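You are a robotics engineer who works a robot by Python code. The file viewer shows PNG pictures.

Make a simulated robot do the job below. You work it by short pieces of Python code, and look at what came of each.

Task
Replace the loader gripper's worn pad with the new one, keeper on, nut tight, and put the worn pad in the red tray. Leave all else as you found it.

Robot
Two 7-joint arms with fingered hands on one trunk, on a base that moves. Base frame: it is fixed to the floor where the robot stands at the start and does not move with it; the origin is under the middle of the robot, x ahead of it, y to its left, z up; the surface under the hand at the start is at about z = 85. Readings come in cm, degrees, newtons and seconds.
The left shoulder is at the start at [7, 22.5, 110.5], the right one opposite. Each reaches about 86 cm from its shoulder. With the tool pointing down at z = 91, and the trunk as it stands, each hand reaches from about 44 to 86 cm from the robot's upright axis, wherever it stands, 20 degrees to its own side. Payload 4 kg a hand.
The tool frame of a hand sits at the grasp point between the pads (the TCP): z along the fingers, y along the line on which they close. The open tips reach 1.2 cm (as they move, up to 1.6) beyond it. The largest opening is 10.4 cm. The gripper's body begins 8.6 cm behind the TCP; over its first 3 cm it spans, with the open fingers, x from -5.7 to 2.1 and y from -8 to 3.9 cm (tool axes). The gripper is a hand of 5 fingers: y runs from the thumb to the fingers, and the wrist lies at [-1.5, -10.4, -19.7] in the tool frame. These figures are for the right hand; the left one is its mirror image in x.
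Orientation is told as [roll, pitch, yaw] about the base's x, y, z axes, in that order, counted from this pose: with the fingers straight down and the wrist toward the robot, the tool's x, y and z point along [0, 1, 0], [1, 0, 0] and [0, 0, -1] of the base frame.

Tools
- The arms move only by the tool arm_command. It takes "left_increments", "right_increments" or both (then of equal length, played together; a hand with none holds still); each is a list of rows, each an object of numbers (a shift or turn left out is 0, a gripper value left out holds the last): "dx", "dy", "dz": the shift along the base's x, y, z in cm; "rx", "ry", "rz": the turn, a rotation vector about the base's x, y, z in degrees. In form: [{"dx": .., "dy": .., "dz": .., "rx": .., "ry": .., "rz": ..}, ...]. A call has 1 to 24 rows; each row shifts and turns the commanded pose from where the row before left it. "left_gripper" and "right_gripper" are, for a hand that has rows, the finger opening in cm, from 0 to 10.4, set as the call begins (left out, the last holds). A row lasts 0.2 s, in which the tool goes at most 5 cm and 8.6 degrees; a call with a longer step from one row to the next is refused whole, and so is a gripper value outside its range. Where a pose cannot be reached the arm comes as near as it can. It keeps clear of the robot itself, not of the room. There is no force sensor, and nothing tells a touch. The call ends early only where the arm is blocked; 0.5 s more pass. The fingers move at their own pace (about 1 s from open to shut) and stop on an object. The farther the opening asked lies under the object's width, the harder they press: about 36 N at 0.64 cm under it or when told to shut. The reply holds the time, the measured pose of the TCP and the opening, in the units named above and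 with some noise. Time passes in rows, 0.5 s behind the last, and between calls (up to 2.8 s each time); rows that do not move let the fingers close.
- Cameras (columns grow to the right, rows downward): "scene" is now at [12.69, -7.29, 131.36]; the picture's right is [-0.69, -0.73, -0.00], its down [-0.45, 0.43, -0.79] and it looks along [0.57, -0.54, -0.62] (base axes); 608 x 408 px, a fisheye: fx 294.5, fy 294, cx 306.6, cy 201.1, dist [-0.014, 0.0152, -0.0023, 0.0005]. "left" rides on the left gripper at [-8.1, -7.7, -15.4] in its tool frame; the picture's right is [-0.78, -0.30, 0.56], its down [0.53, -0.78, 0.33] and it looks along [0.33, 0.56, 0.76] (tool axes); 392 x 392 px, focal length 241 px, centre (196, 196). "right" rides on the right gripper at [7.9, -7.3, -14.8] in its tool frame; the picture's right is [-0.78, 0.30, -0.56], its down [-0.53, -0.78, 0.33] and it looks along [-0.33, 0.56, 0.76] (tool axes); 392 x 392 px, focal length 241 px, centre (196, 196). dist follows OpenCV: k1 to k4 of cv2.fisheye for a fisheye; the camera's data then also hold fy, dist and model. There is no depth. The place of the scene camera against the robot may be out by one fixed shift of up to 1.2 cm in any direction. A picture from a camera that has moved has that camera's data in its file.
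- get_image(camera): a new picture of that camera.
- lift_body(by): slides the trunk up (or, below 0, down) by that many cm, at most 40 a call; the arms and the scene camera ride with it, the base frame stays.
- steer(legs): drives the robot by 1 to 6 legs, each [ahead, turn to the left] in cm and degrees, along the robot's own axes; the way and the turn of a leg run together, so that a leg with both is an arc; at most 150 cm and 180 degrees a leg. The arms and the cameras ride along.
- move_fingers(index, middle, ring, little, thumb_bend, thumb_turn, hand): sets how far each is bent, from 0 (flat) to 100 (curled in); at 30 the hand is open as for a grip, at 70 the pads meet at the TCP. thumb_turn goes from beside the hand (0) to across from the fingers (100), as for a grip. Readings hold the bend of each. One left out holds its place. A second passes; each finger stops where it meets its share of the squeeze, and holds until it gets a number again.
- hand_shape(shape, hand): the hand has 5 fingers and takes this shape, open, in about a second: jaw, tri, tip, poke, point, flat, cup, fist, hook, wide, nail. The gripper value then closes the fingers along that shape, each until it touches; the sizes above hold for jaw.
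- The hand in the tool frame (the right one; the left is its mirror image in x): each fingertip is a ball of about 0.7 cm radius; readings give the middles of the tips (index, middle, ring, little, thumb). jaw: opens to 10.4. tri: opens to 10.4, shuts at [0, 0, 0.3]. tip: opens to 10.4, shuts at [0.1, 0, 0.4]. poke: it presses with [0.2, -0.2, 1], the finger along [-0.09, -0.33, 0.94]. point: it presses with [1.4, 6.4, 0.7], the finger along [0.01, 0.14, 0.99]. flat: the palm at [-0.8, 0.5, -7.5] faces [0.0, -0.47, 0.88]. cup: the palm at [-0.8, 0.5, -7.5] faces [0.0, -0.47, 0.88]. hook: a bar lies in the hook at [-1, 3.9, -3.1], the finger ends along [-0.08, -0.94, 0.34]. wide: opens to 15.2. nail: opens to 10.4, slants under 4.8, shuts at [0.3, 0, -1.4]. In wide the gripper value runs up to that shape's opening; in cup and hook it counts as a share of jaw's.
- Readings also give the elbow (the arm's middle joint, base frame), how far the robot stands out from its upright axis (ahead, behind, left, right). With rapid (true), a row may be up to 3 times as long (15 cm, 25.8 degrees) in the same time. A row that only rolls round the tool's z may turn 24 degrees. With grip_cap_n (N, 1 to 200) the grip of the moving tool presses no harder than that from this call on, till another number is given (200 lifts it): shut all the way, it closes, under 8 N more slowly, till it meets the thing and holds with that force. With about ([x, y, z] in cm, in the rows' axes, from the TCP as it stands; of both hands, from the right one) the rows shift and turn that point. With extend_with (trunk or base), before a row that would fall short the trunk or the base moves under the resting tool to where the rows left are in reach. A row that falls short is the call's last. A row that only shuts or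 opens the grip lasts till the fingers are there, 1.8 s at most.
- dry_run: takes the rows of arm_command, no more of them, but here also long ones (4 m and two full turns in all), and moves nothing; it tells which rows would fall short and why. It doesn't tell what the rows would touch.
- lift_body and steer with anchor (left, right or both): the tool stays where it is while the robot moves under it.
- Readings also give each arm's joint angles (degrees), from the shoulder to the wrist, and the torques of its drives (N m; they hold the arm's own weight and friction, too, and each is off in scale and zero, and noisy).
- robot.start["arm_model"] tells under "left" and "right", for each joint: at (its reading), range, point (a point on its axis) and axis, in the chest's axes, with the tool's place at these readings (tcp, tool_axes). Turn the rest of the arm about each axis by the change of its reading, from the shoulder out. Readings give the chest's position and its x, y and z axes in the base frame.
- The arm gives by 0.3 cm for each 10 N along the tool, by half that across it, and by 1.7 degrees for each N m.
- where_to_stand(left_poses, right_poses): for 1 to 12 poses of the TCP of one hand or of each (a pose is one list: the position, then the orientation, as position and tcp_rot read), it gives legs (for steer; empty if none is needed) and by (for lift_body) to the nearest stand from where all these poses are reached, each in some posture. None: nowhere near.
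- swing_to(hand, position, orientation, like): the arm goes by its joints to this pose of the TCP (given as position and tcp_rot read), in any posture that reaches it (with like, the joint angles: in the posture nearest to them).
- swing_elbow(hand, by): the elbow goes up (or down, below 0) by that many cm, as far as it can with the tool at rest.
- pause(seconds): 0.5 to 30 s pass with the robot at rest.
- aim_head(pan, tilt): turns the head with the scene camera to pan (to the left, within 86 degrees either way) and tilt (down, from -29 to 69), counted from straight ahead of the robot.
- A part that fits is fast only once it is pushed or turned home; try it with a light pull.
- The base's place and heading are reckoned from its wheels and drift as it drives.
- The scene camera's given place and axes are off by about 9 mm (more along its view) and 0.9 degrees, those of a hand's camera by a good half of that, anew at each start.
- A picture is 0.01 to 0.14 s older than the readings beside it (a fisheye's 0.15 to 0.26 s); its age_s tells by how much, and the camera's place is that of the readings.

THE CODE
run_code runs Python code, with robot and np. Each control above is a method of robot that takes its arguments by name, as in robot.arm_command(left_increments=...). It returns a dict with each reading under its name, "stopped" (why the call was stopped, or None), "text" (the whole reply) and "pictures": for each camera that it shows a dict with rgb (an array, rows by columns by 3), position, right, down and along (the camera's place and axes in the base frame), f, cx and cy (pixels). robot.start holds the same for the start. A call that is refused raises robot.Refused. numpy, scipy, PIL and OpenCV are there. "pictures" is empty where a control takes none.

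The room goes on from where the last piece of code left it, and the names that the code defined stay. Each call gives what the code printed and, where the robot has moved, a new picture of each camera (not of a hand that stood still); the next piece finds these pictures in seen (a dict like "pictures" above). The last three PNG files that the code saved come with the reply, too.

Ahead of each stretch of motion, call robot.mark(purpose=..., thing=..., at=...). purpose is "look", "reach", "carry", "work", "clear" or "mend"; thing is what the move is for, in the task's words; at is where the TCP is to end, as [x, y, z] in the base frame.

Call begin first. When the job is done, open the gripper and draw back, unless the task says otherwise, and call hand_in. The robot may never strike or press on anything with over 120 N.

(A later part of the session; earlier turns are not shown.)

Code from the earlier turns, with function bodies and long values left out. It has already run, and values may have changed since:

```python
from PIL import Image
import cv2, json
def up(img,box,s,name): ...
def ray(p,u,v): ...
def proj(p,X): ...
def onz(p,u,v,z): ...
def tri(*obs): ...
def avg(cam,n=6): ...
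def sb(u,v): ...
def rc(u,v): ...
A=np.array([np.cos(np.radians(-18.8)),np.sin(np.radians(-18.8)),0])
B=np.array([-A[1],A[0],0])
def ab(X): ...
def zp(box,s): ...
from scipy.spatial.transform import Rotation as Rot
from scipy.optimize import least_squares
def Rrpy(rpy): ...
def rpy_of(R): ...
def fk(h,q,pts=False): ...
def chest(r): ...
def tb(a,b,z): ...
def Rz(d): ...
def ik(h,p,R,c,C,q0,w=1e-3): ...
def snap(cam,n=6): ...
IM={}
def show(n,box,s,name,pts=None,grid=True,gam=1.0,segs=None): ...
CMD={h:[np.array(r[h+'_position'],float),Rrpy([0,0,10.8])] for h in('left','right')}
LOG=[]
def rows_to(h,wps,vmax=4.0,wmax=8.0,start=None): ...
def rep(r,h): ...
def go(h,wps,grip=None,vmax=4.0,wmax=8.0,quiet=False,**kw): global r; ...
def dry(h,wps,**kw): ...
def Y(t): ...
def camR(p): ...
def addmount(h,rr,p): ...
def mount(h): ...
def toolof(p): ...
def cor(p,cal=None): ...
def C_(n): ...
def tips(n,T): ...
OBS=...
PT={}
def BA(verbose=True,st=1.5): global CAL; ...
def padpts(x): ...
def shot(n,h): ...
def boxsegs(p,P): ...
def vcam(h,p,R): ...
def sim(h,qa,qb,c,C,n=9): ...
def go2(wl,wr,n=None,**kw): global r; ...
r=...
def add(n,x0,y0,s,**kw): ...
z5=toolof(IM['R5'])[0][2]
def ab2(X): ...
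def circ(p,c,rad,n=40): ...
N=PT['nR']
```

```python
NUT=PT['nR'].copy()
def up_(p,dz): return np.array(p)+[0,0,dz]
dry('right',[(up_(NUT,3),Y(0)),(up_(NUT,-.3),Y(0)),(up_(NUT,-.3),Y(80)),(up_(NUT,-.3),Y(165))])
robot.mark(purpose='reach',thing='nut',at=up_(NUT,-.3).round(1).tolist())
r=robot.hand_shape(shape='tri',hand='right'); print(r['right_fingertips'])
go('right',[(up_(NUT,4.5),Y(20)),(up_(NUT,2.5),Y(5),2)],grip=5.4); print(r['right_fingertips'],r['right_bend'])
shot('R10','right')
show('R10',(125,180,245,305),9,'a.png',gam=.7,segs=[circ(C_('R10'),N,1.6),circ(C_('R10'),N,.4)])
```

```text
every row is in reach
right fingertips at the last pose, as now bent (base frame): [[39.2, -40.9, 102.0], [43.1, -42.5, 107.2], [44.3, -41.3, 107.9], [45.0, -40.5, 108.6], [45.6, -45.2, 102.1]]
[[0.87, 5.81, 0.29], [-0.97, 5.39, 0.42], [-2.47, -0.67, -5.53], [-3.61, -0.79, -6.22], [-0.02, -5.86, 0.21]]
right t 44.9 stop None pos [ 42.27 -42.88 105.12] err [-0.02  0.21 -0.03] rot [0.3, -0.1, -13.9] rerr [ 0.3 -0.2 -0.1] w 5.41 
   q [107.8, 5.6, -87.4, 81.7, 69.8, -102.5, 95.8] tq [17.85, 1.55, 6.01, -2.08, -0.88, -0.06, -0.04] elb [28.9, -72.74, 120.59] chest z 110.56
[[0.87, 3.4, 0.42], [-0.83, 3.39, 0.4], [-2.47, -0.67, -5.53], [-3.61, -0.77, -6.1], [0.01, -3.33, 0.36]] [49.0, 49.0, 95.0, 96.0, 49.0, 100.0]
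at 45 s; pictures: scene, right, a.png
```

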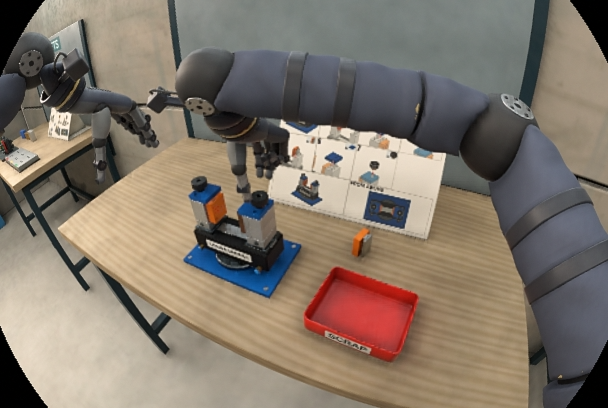

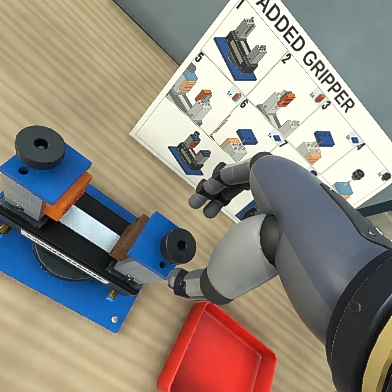

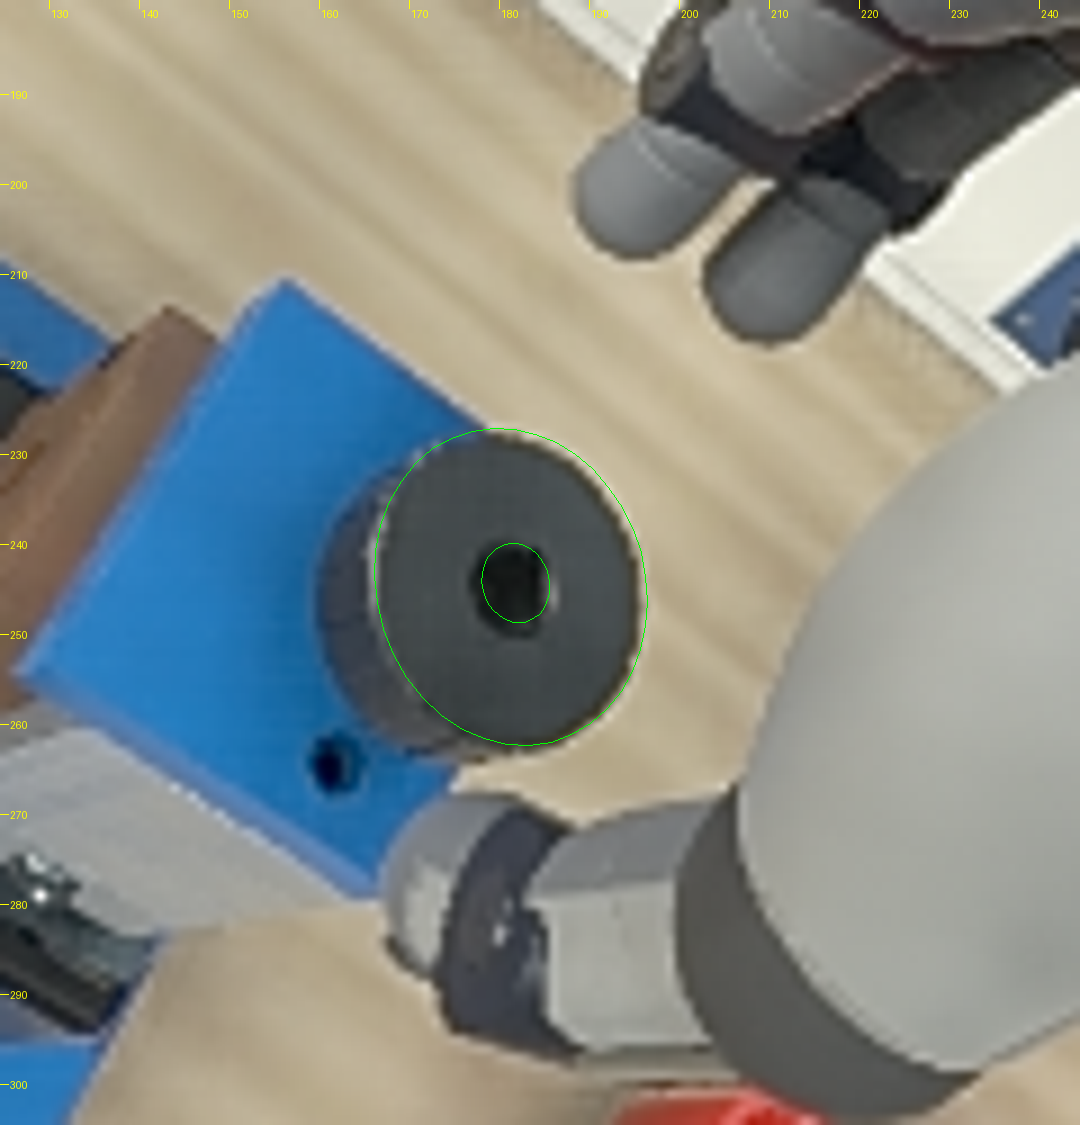

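```python
add('R10',125,180,9,nR=(513,587),pR=(337,764),kBL=(287,278),kFR=(368,880))
G=up_(NUT,-.3)-0.05*A
go('right',[(G,Y(5),2)],quiet=True)
go('right',[(None,None,1)],grip=0,grip_cap_n=32); print(r['right_fingertips'])
shot('R11','right');shot('L6','left')
robot.mark(purpose='work',thing='nut',at=G.round(1).tolist())
go('right',[(None,Y(25),3),(None,Y(160),9)]); print(r['right_fingertips'])
shot('L7','left');shot('S7','scene')
show('R11',(125,180,245,305),9,'a.png',gam=.7);show('L6',(295,55,385,155),10,'b.png',gam=.6,segs=[circ(C_('L6'),N,1.6)]);show('L7',(295,55,385,155),10,'c.png',gam=.6,segs=[circ(C_('L7'),N,1.6)])
```

```text
right t 47.8 stop None pos [ 42.18 -42.95 102.42] err [-0.06  0.12  0.07] rot [0.1, -0.2, -13.7] rerr [ 0.  -0.2  0.1] w 1.99 
   q [105.1, 6.2, -88.6, 84.0, 67.8, -101.3, 97.9] tq [18.94, 2.68, 5.92, -2.04, -1.29, -0.05, 0.05] elb [29.3, -72.9, 119.19] chest z 110.56
[[0.92, 1.7, 0.41], [-0.8, 1.86, 0.44], [-2.45, -0.7, -6.04], [-3.61, -0.73, -6.69], [-0.04, -2.0, 0.26]]
right t 50.7 stop None pos [ 42.08 -43.08 102.48] err [-0.16 -0.01  0.13] rot [-0.3, -0.6, 141.2] rerr [ 0.6  0.3 -0. ] w 1.76 
   q [94.4, -0.1, -68.4, 37.7, 114.5, -105.3, -82.8] tq [21.69, -0.35, 3.92, 0.8, 0.51, 1.11, -0.25] elb [29.89, -69.25, 113.83] chest z 110.4
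[[0.92, 1.7, 0.41], [-1.05, 1.63, 0.24], [-2.53, -0.41, -6.57], [-3.7, -0.54, -7.14], [-0.04, -2.0, 0.26]]
at 51 s; pictures: scene, right, a.png, b.png, c.png
```

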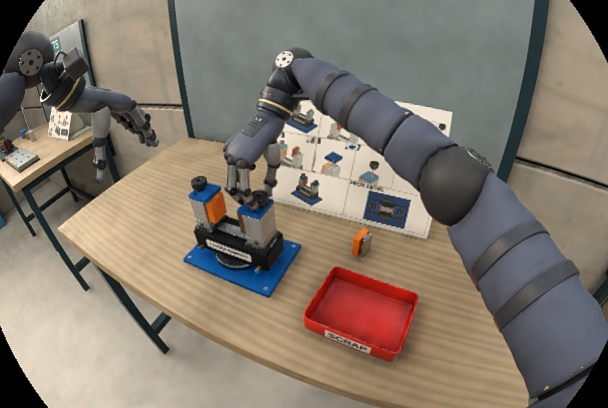

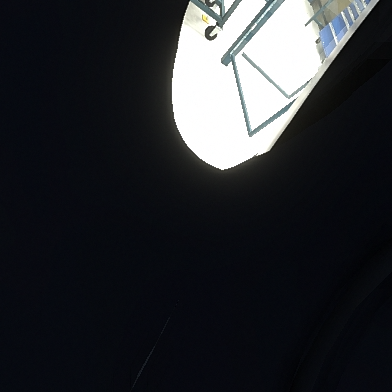

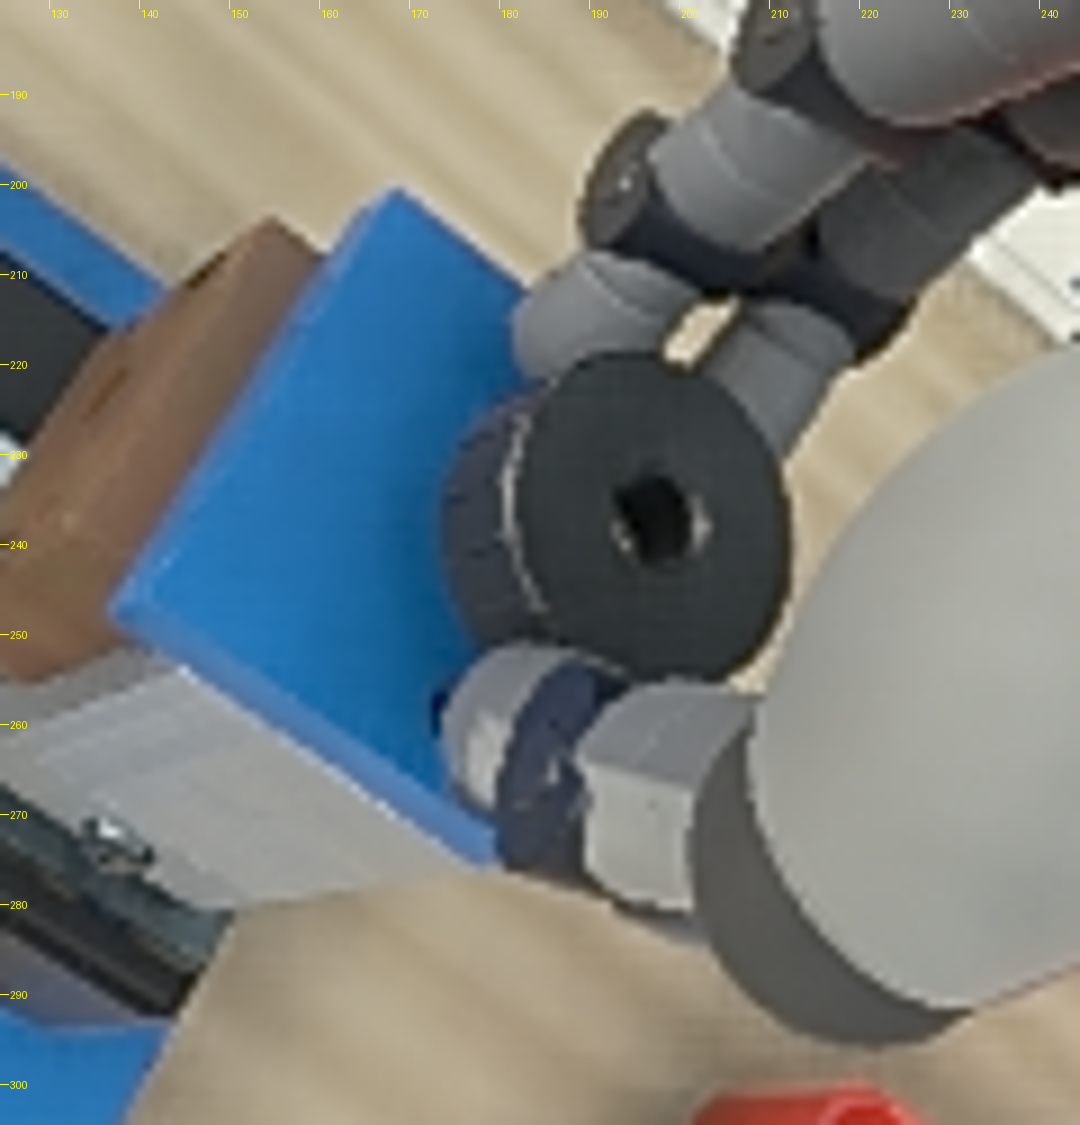

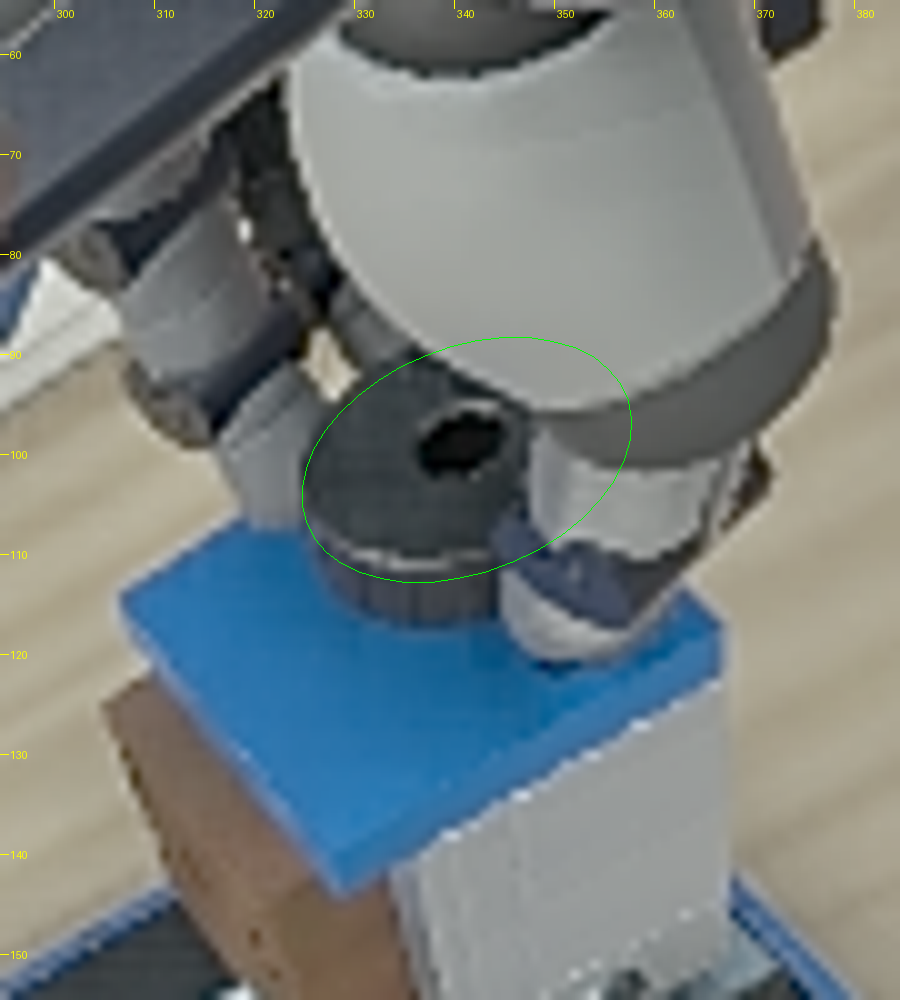

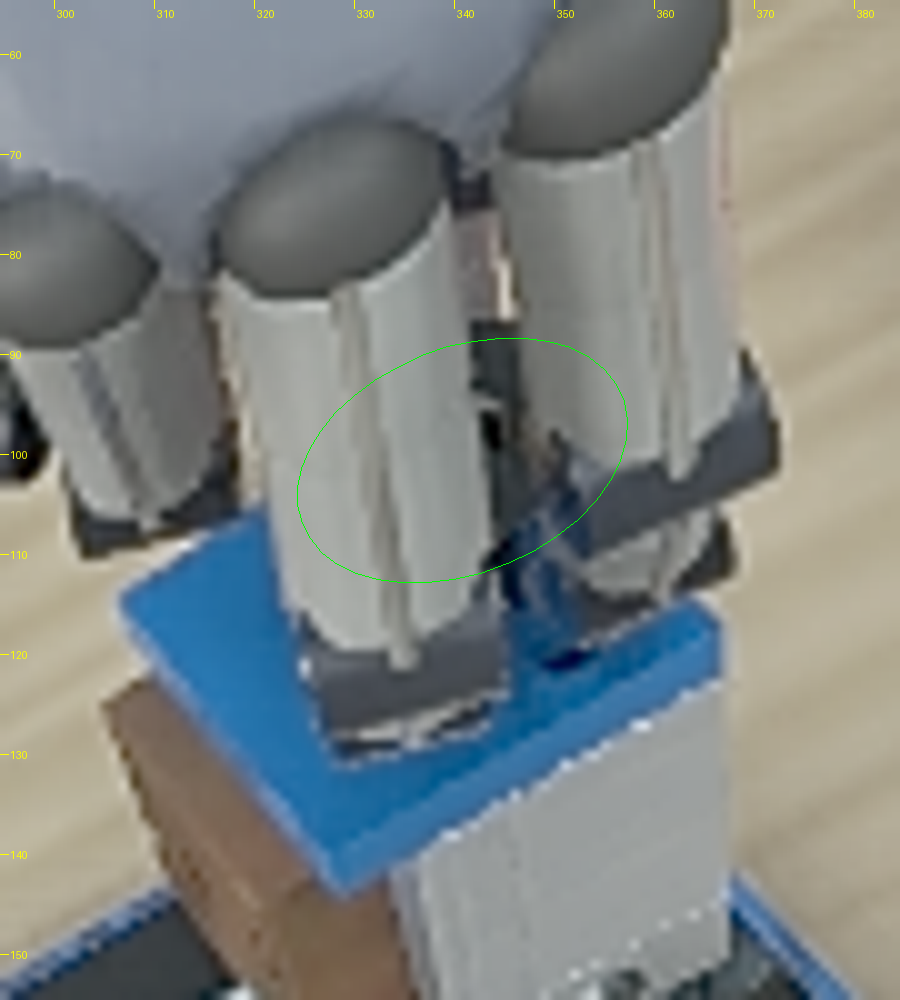

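```python
def hole_px(n,guess,rad=7):
    p=IM[n]; g=p['f32'].mean(2); u0,v0=np.round(guess).astype(int)
    w=g[v0-rad:v0+rad+1,u0-rad:u0+rad+1]; lo=w.min(); hi=np.median(w[w>np.percentile(w,55)])
    m=np.clip((hi*.75+lo*.25-w)/(hi*.75+lo*.25-lo),0,1); m=np.clip(m*1.5,0,1)
    from scipy import ndimage as ni
    lab,_=ni.label(m>0.05); l=lab[np.unravel_index(w.argmin(),w.shape)]; m*=lab==l
    vv,uu=np.mgrid[-rad:rad+1,-rad:rad+1]; return np.array([u0+(m*uu).sum()/m.sum(),v0+(m*vv).sum()/m.sum()])
def nut_meas(ns,dz=0):
    o=[(C_(n),*hole_px(n,proj(C_(n),up_(NUT,dz)))) for n in ns]
    X,e=tri(*o); zs=[least_squares(lambda z:proj(p,up_(NUT,z[0]))-[u,v],[0]).x[0].round(3) for p,u,v in o]
    print(ns,'tri',(ab2(X)-ab2(NUT)).round(2),e,'dz each',zs,[np.round(x[1:],2) for x in o])
nut_meas(['R11','L6'])
go('right',[(None,None,1)],grip=5.0,quiet=True)
go('right',[(None,Y(5),7)])
shot('R12','right');shot('L8','left'); nut_meas(['R12','L8'],.1)
show('R12',(125,180,245,305),9,'a.png',gam=.7,segs=[circ(C_('R12'),N,1.6)]);show('L8',(295,55,385,155),10,'b.png',gam=.6,segs=[circ(C_('L8'),N,1.6)])
```

```text
['R11', 'L6'] tri [-0.57  0.31  0.91] [0.09, 0.09] dz each [np.float64(-0.106), np.float64(0.238)] [array([197.22, 236.95]), array([340.54,  99.1 ])]
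right t 54.5 stop None pos [ 42.27 -43.14 102.31] err [ 0.03 -0.07 -0.04] rot [-0.1, 0.0, -13.8] rerr [-0.1  0.   0. ] w 5.08 
   q [106.8, 6.1, -91.2, 83.8, 70.0, -99.4, 98.7] tq [17.82, 2.0, 5.78, -1.81, -0.9, -0.14, 0.0] elb [29.17, -72.78, 120.18] chest z 110.67
['R12', 'L8'] tri [-0.46  0.21  0.81] [0.02, 0.02] dz each [np.float64(0.098), np.float64(0.209)] [array([196.4, 238.3]), array([340.38,  99.49])]
at 55 s; pictures: scene, right, a.png, b.png
```

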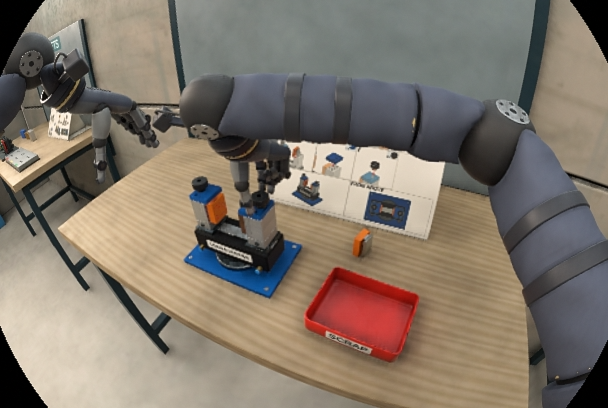

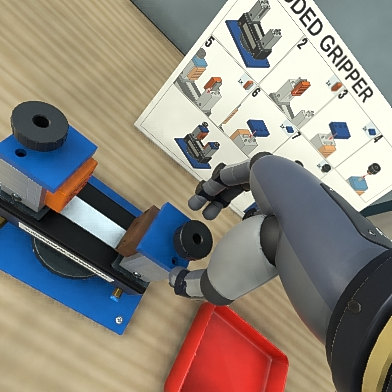

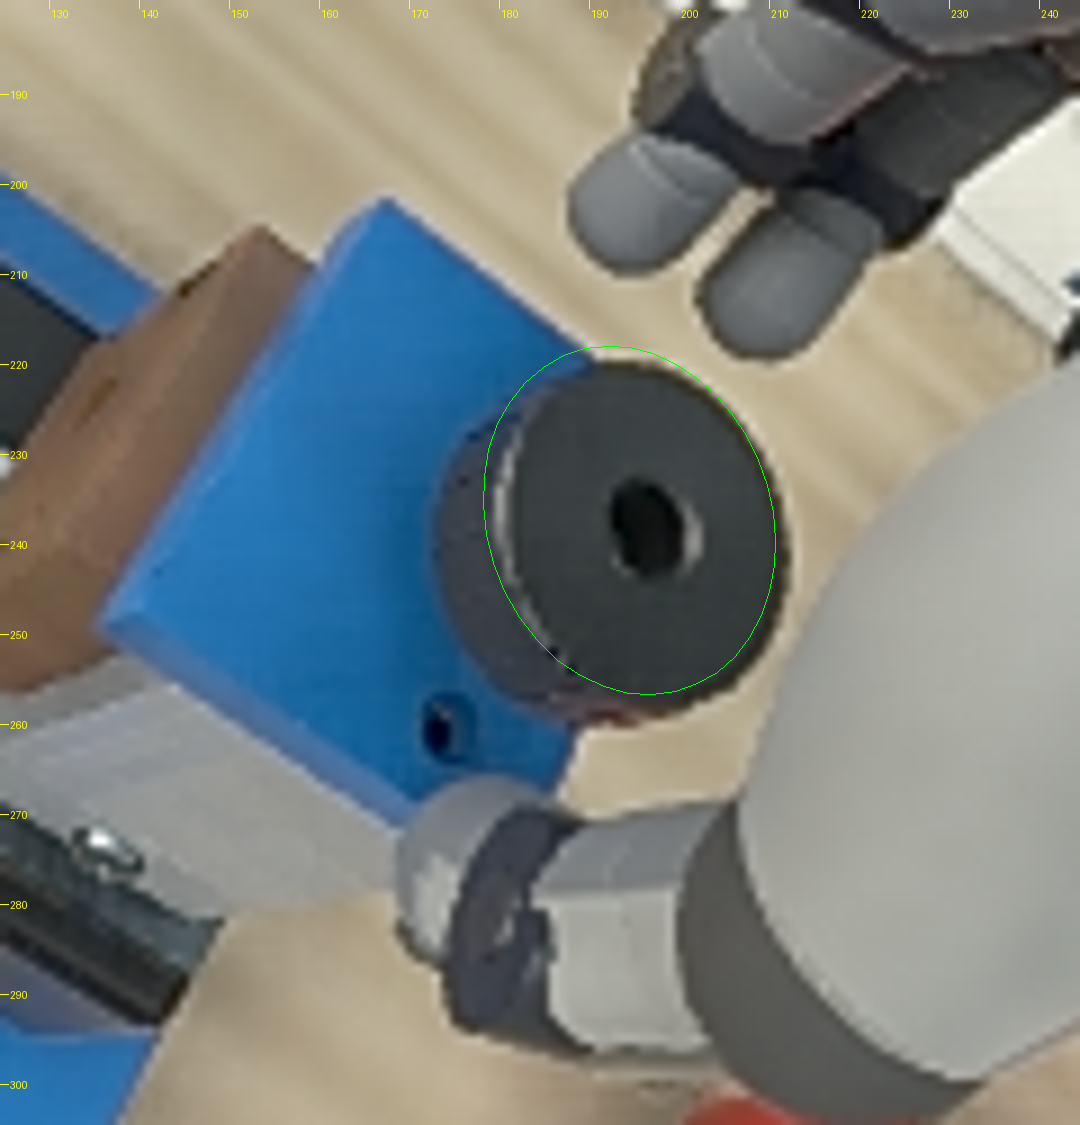

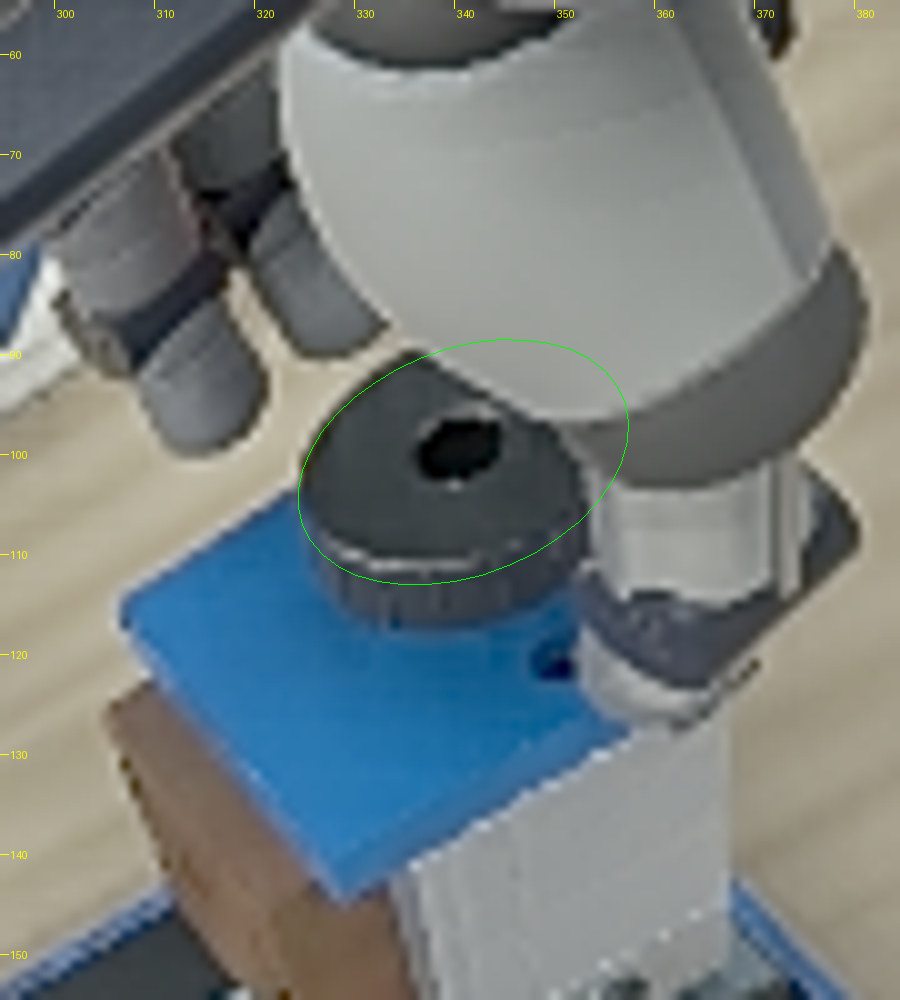

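```python
def shift(na,nb,box):
    x0,y0,x1,y1=box; a=IM[na]['f32'].mean(2).astype(np.float32); b=IM[nb]['f32'].mean(2).astype(np.float32)
    W=np.array([[1,0,x0],[0,1,y0]],np.float32)
    cc,W=cv2.findTransformECC(a[y0:y1,x0:x1].copy(),b,W,cv2.MOTION_TRANSLATION,(3,100,1e-5),None,1)
    return (W[:,2]-[x0,y0]).round(2),round(cc,3)
for a,b in(('L5','L8'),('L6','L8'),('L5','L6')):
    print(a,b,'keeper',shift(a,b,(302,112,340,160)),'hole',shift(a,b,(331,95,346,106)),'rim',shift(a,b,(325,106,343,120)))
print('keeper',shift('R11','R12',(130,205,170,258)),'hole',shift('R11','R12',(189,229,205,246)))
def enh(n,box,s,name,lo=20,hi=110):
    x0,y0,x1,y1=box; g=np.clip((IM[n]['f32'][y0:y1,x0:x1]-lo)/(hi-lo),0,1)*255
    return Image.fromarray(g.astype(np.uint8)).resize(((x1-x0)*s,(y1-y0)*s),Image.BICUBIC)
def side(ims,name):
    W=sum(i.width for i in ims);o=Image.new('RGB',(W,max(i.height for i in ims)));x=0
    for i in ims:o.paste(i,(x,0));x+=i.width
    o.save(name)
side([enh('R11',(168,214,218,264),14,''),enh('R12',(167,215,217,265),14,'')],'a.png')
side([enh('L5',(320,84,362,122),12,''),enh('L6',(320,84,362,122),12,''),enh('L8',(320,84,362,122),12,'')],'b.png')
```

```text
L5 L8 keeper (array([-0.21,  0.43]), 0.969) hole (array([-0.38,  0.41]), 0.918) rim (array([-0.47,  0.26]), 0.729)
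L6 L8 keeper (array([-0.09,  0.62]), 0.977) hole (array([-0.07,  0.51]), 0.886) rim (array([-1.15,  0.21]), 0.861)
L5 L6 keeper (array([-0.15, -0.22]), 0.971) hole (array([-0.37, -0.13]), 0.873) rim (array([ 0.47, -0.02]), 0.768)
keeper (array([-1.06,  0.99]), 0.931) hole (array([-0.78,  1.51]), 0.894)
at 55 s; pictures: a.png, b.png
```

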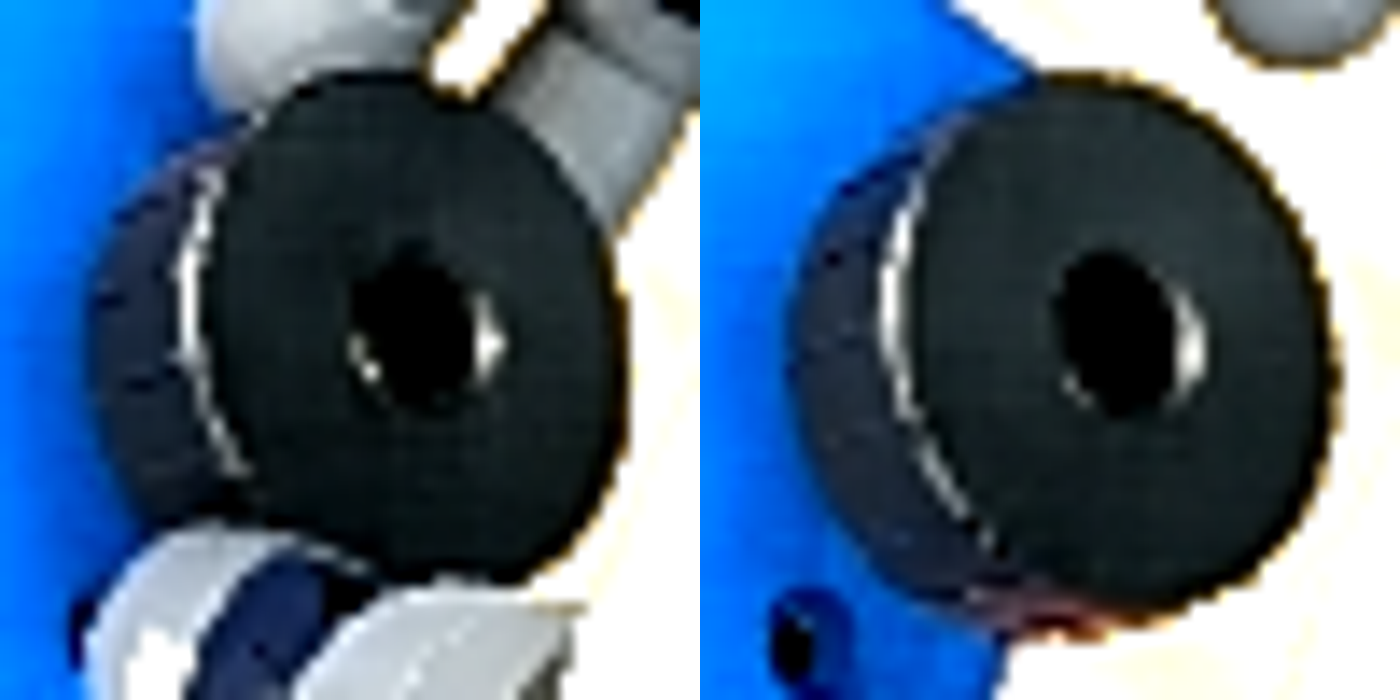

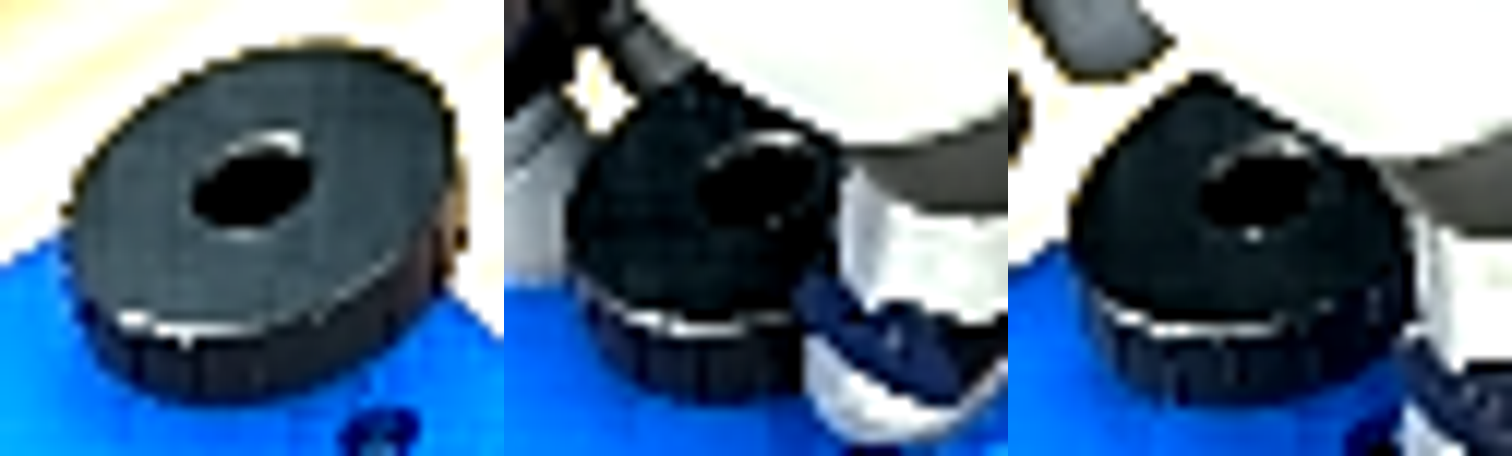

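```python
STK=1
def stroke(k,pull=.35,y0=5,y1=162):
    go('right',[(None,None,1)],grip=0,grip_cap_n=30,quiet=True); a=r['right_position'][2]; t0=r['right_fingertips']
    go('right',[(up_(CMD['right'][0],pull),Y(y1),9)]); print(t0,'\n',r['right_fingertips'])
    shot(f'Se{k}','scene');shot(f'Le{k}','left')
stroke(2)
side([show(n,(228,170,288,230),10,'t.png',gam=.6) for n in('S5','S7','Se2')],'a.png')
side([show(n,(300,60,380,150),8,'t.png',gam=.6) for n in('L7','Le2')],'b.png')
import os; os.remove('t.png')
```

```text
right t 58.7 stop None pos [ 42.09 -43.11 102.4 ] err [-0.15 -0.04 -0.3 ] rot [-0.5, -0.4, 143.4] rerr [0.6 0.  0.2] w 1.76 
   q [94.4, -1.2, -67.8, 36.0, 113.4, -106.8, -85.4] tq [25.77, 1.28, 5.08, 0.52, 0.48, 1.6, -0.33] elb [29.25, -68.77, 113.78] chest z 110.62
[[0.87, 1.59, 0.39], [-0.85, 1.75, 0.39], [-2.53, -0.68, -6.11], [-3.66, -0.76, -6.61], [0.12, -1.94, 0.39]] 
 [[1.0, 1.63, 0.51], [-0.93, 1.67, 0.38], [-2.49, -0.38, -6.57], [-3.73, -0.65, -7.07], [0.34, -1.8, 0.3]]
at 59 s; pictures: scene, right, a.png, b.png
```

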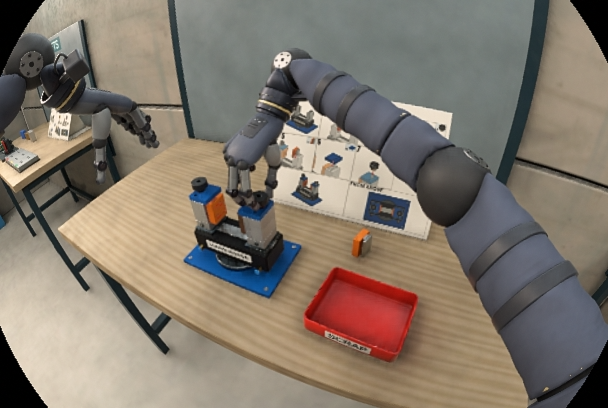

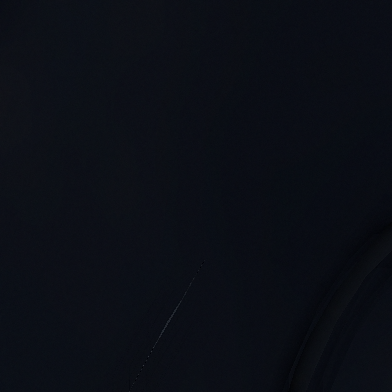

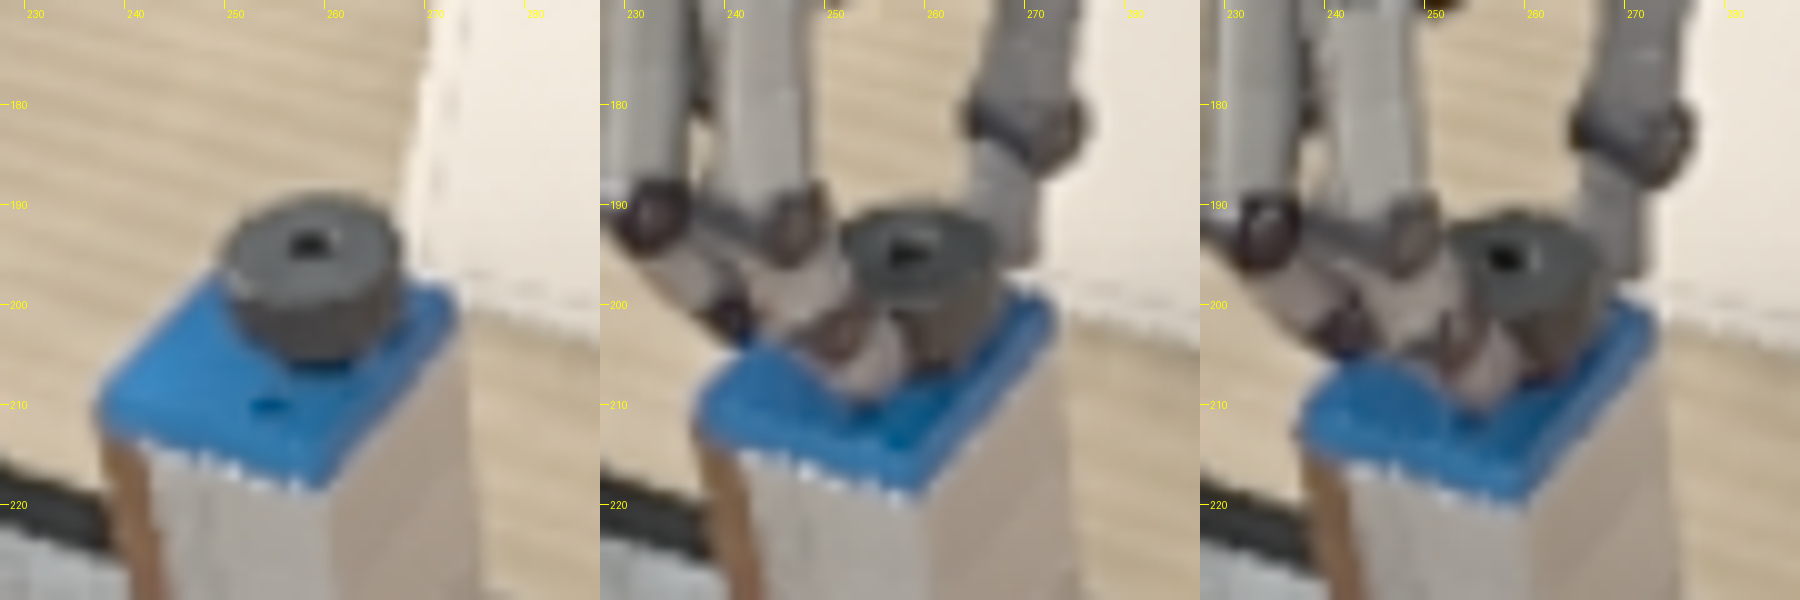

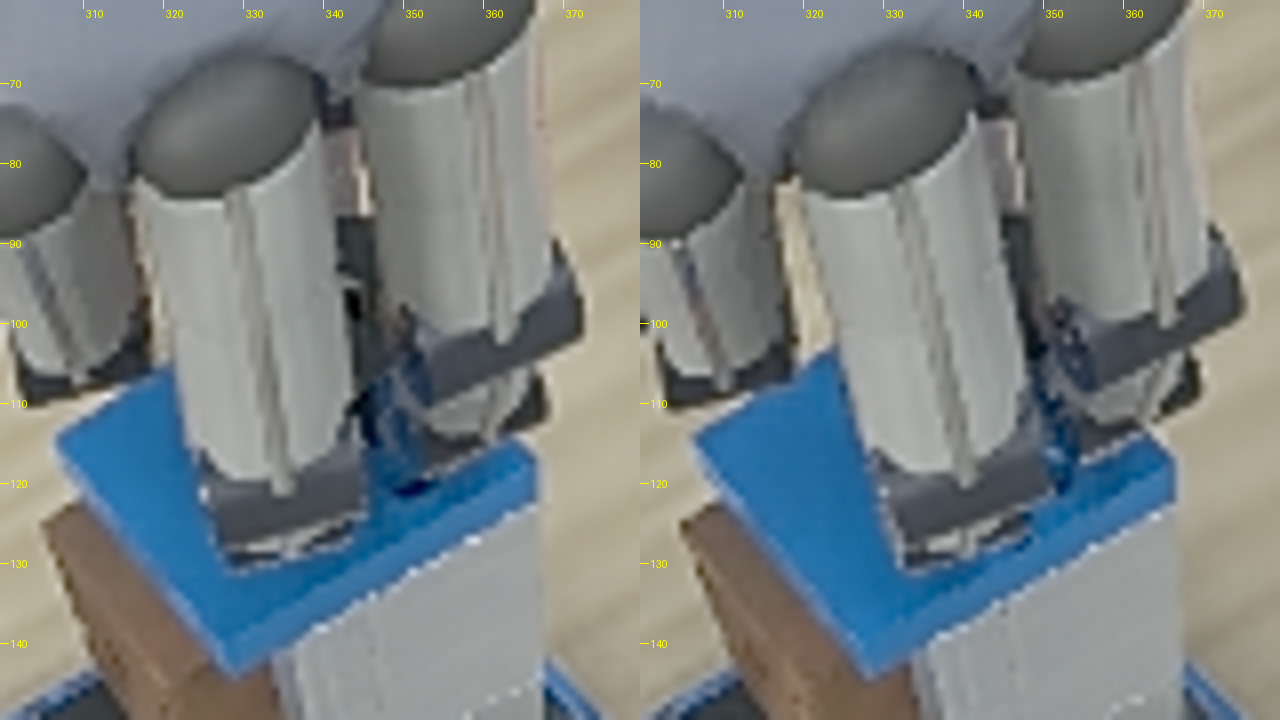

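```python
def back(k,z=0,y0=3):
    go('right',[(None,None,1)],grip=4.8,quiet=True)
    go('right',[(up_(G,z),Y(y0),8)],quiet=True)
    shot(f'Rb{k}','right');shot(f'Lb{k}','left')
    a=shift('R12',f'Rb{k}',(130,205,170,258));b=shift('R12',f'Rb{k}',(188,230,205,247)); print('R rel',b[0]-a[0],a[1],b[1])
    a=shift('L8',f'Lb{k}',(302,112,340,160));b=shift('L8',f'Lb{k}',(331,95,346,106)); print('L rel',b[0]-a[0],a[1],b[1])
print('per mm',proj(C_('R12'),up_(NUT,.1))-proj(C_('R12'),NUT),proj(C_('L8'),up_(NUT,.1))-proj(C_('L8'),NUT))
back(2)
side([enh('R12',(167,215,217,265),14,''),enh('Rb2',(167,215,217,265),14,'')],'a.png')
stroke(3)
```

```text
per mm [ 0.67436998 -0.24711063] [-0.08041785 -0.57082343]
R rel [ 1.2  -1.52] 0.917 0.939
Traceback (most recent call last):
  File "code37", line 9, in <module>
    back(2)
    ~~~~^^^
  File "code37", line 7, in back
    a=shift('L8',f'Lb{k}',(302,112,340,160));b=shift('L8',f'Lb{k}',(331,95,346,106)); print('L rel',b[0]-a[0],a[1],b[1])
                                               ~~~~~^^^^^^^^^^^^^^^^^^^^^^^^^^^^^^^^
  File "code35", line 5, in shift
    cc,W=cv2.findTransformECC(a[y0:y1,x0:x1].copy(),b,W,cv2.MOTION_TRANSLATION,(3,100,1e-5),None,1)
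         ~~~~~~~~~~~~~~~~~~~~^^^^^^^^^^^^^^^^^^^^^^^^^^^^^^^^^^^^^^^^^^^^^^^^^^^^^^^^^^^^^^^^^^^^^^
cv2.error: OpenCV(4.12.0) /io/opencv/modules/video/src/ecc.cpp:589: error: (-7:Iterations do not converge) The algorithm stopped before its convergence. The correlation is going to be minimized. Images may be uncorrelated or non-overlapped in function 'findTransformECC'
at 62 s; pictures: scene, right
```

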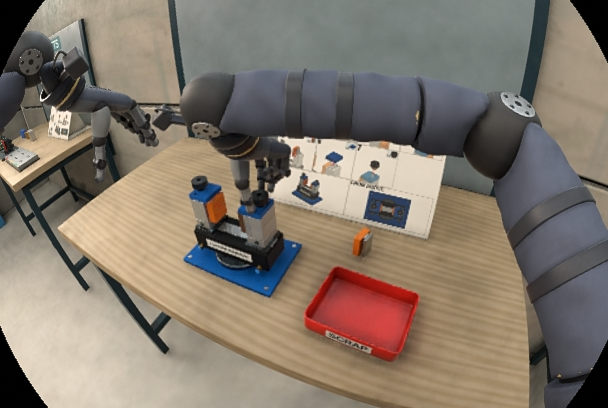

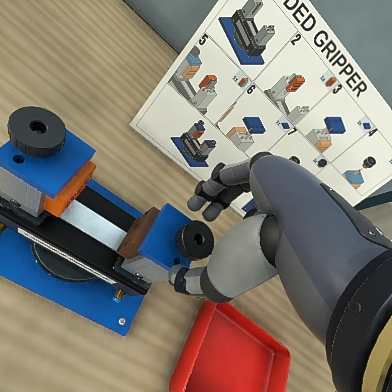

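```python
side([show(n,(300,80,372,150),11,'a.png',gam=.6) for n in('L8','Lb2')],'a.png')
side([show(n,(150,195,220,275),11,'b.png',gam=.6) for n in('R12','Rb2')],'b.png')
def relz(n):
    p=C_(n); h=hole_px(n,proj(p,up_(NUT,.1)),6); k=hole_px(n,proj(p,PT['pR']),4)
    d=(h-k)-(proj(p,NUT)-proj(p,PT['pR'])); e=proj(p,up_(NUT,1))-proj(p,NUT); return d.round(2),round(d@e/(e@e),3)
for n in('R10','R12','Rb2','L5','L8','Lb2'): print(n,relz(n))
```

```text
R10 (array([0.07, 0.37]), np.float64(-0.01))
R12 (array([ 0.64, -0.01]), np.float64(0.081))
Rb2 (array([0.97, 0.59]), np.float64(0.094))
L5 (array([0.35, 0.85]), np.float64(-0.149))
L8 (array([ 1.24, -0.66]), np.float64(0.08))
Lb2 (array([ 0.73, -0.44]), np.float64(0.057))
at 62 s; pictures: a.png, b.png
```

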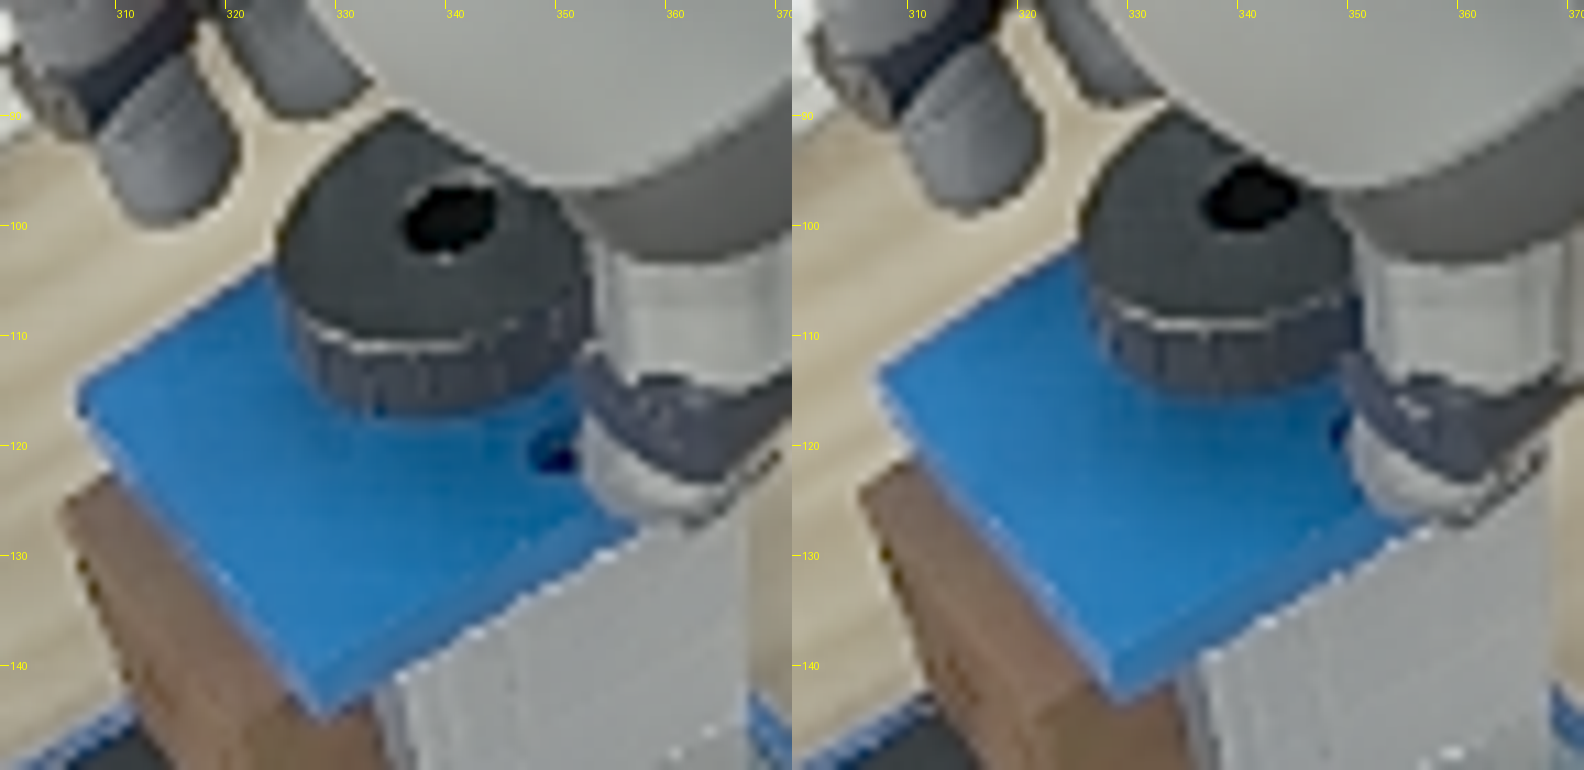

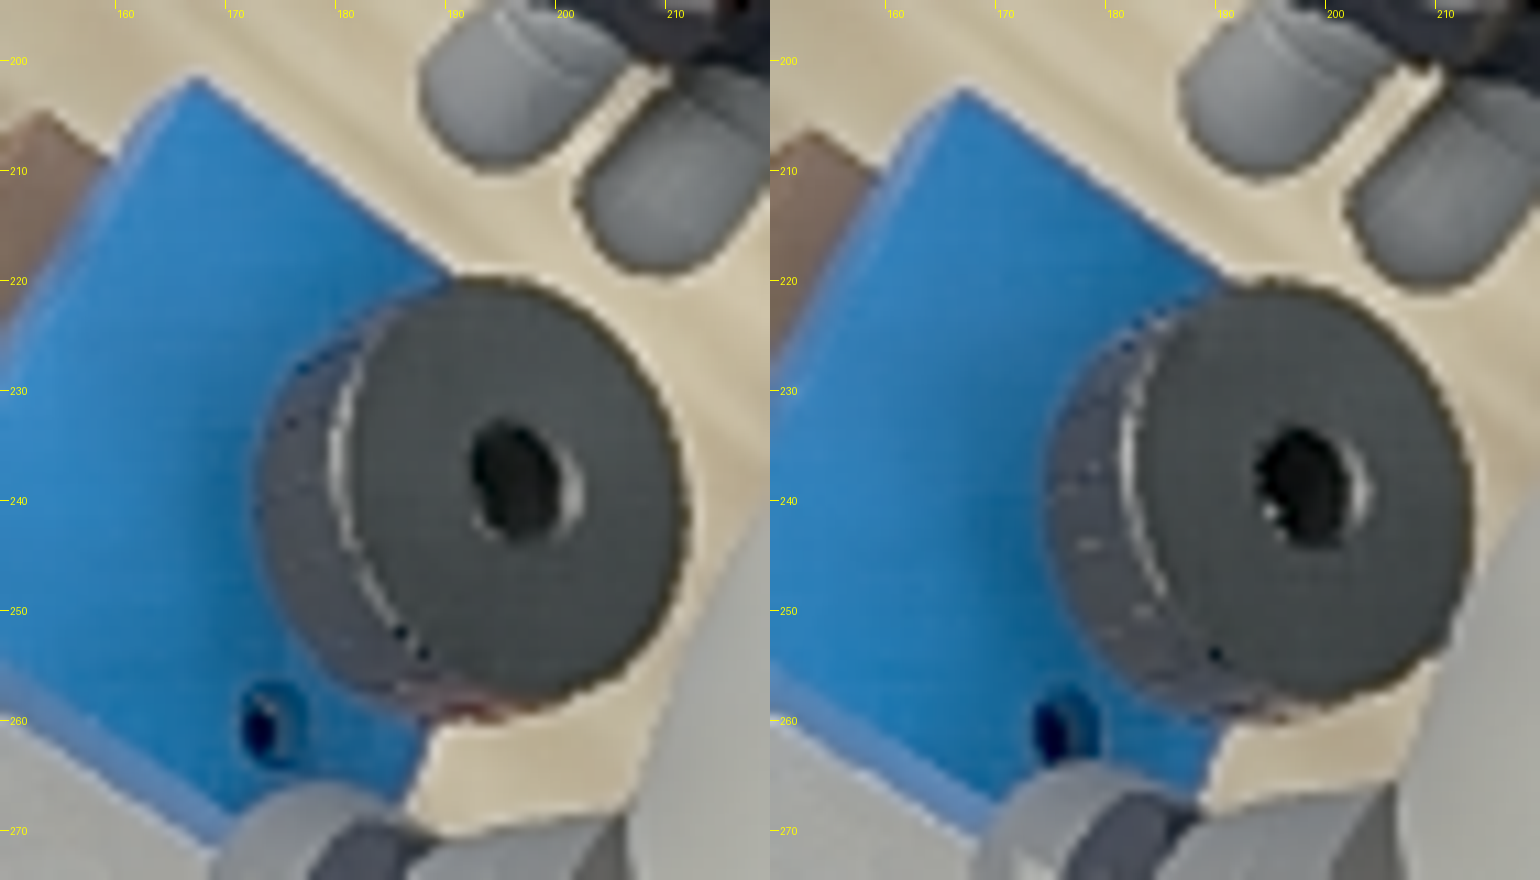

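```python
def jac(h,rr):
    q=np.array(rr[h+'_joint angles']); c,C=chest(rr); p0,R0=fk(h,q); J=np.zeros((6,7))
    for i in range(7):
        d=np.zeros(7);d[i]=.01; p,R=fk(h,q+d); J[:3,i]=C@(p-p0)/100/np.radians(.01); J[3:,i]=C@Rot.from_matrix(R@R0.T).as_rotvec()/np.radians(.01)
    return J
def wrench(h,ra,rb):
    J=jac(h,ra); dt=np.array(ra[h+'_joint torques'])-rb[h+'_joint torques']; w=1/np.array([.5,.5,.3,.3,.08,.08,.05])
    M=np.vstack([J.T*w[:,None],np.diag([0,0,0,3,3,0])]); x=np.linalg.lstsq(M,np.r_[dt*w,np.zeros(6)],rcond=None)[0]
    return np.r_[ab2(x[:3]),ab2(x[3:])],np.sqrt(np.diag(np.linalg.inv(M.T@M))).round(2)
for i,l in enumerate(LOG[-10:]): print(i-10,l['t'],l['right_position'],l['right_tcp_rot'],l['right_gripper_width'],l['right_joint torques'])
print(wrench('right',LOG[-7],LOG[-6]));print(wrench('right',LOG[-3],LOG[-2]))
```

```text
-10 44.9 [42.27, -42.88, 105.12] [0.3, -0.1, -13.9] 5.41 [17.85, 1.55, 6.01, -2.08, -0.88, -0.06, -0.04]
-9 45.7 [42.09, -43.01, 102.37] [0.2, -0.2, -13.8] 5.41 [18.26, 1.34, 5.91, -1.94, -0.83, 0.01, -0.04]
-8 47.8 [42.18, -42.95, 102.42] [0.1, -0.2, -13.7] 1.99 [18.94, 2.68, 5.92, -2.04, -1.29, -0.05, 0.05]
-7 50.7 [42.08, -43.08, 102.48] [-0.3, -0.6, 141.2] 1.76 [21.69, -0.35, 3.92, 0.8, 0.51, 1.11, -0.25]
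-6 52.4 [42.23, -43.11, 102.31] [0.1, -0.1, 141.2] 5.04 [21.3, 0.84, 4.07, 1.28, 0.64, 0.1, 0.0]
-5 54.5 [42.27, -43.14, 102.31] [-0.1, 0.0, -13.8] 5.08 [17.82, 2.0, 5.78, -1.81, -0.9, -0.14, 0.0]
-4 56.4 [42.25, -43.06, 102.26] [-0.2, 0.0, -13.8] 2.08 [18.89, 1.95, 6.19, -1.99, -0.78, -0.13, -0.02]
-3 58.7 [42.09, -43.11, 102.4] [-0.5, -0.4, 143.4] 1.76 [25.77, 1.28, 5.08, 0.52, 0.48, 1.6, -0.33]
-2 60.2 [42.28, -42.99, 102.59] [-0.3, -0.1, 143.2] 4.77 [21.16, 0.31, 3.74, 1.26, 0.65, 0.06, 0.0]
-1 62.3 [42.28, -43.0, 102.43] [0.0, -0.5, -15.9] 4.76 [18.59, 1.7, 5.55, -2.42, -0.74, -0.19, -0.06]
(array([ 2.25,  5.47, -0.39, -0.18,  0.07,  0.19]), array([1.45, 1.06, 0.86, 0.23, 0.25, 0.17]))
(array([ 6.54,  6.53,  7.06, -0.1 , -0.05,  0.13]), array([1.47, 1.07, 0.86, 0.23, 0.25, 0.17]))
at 62 s; pictures: none, as the robot has not moved
```

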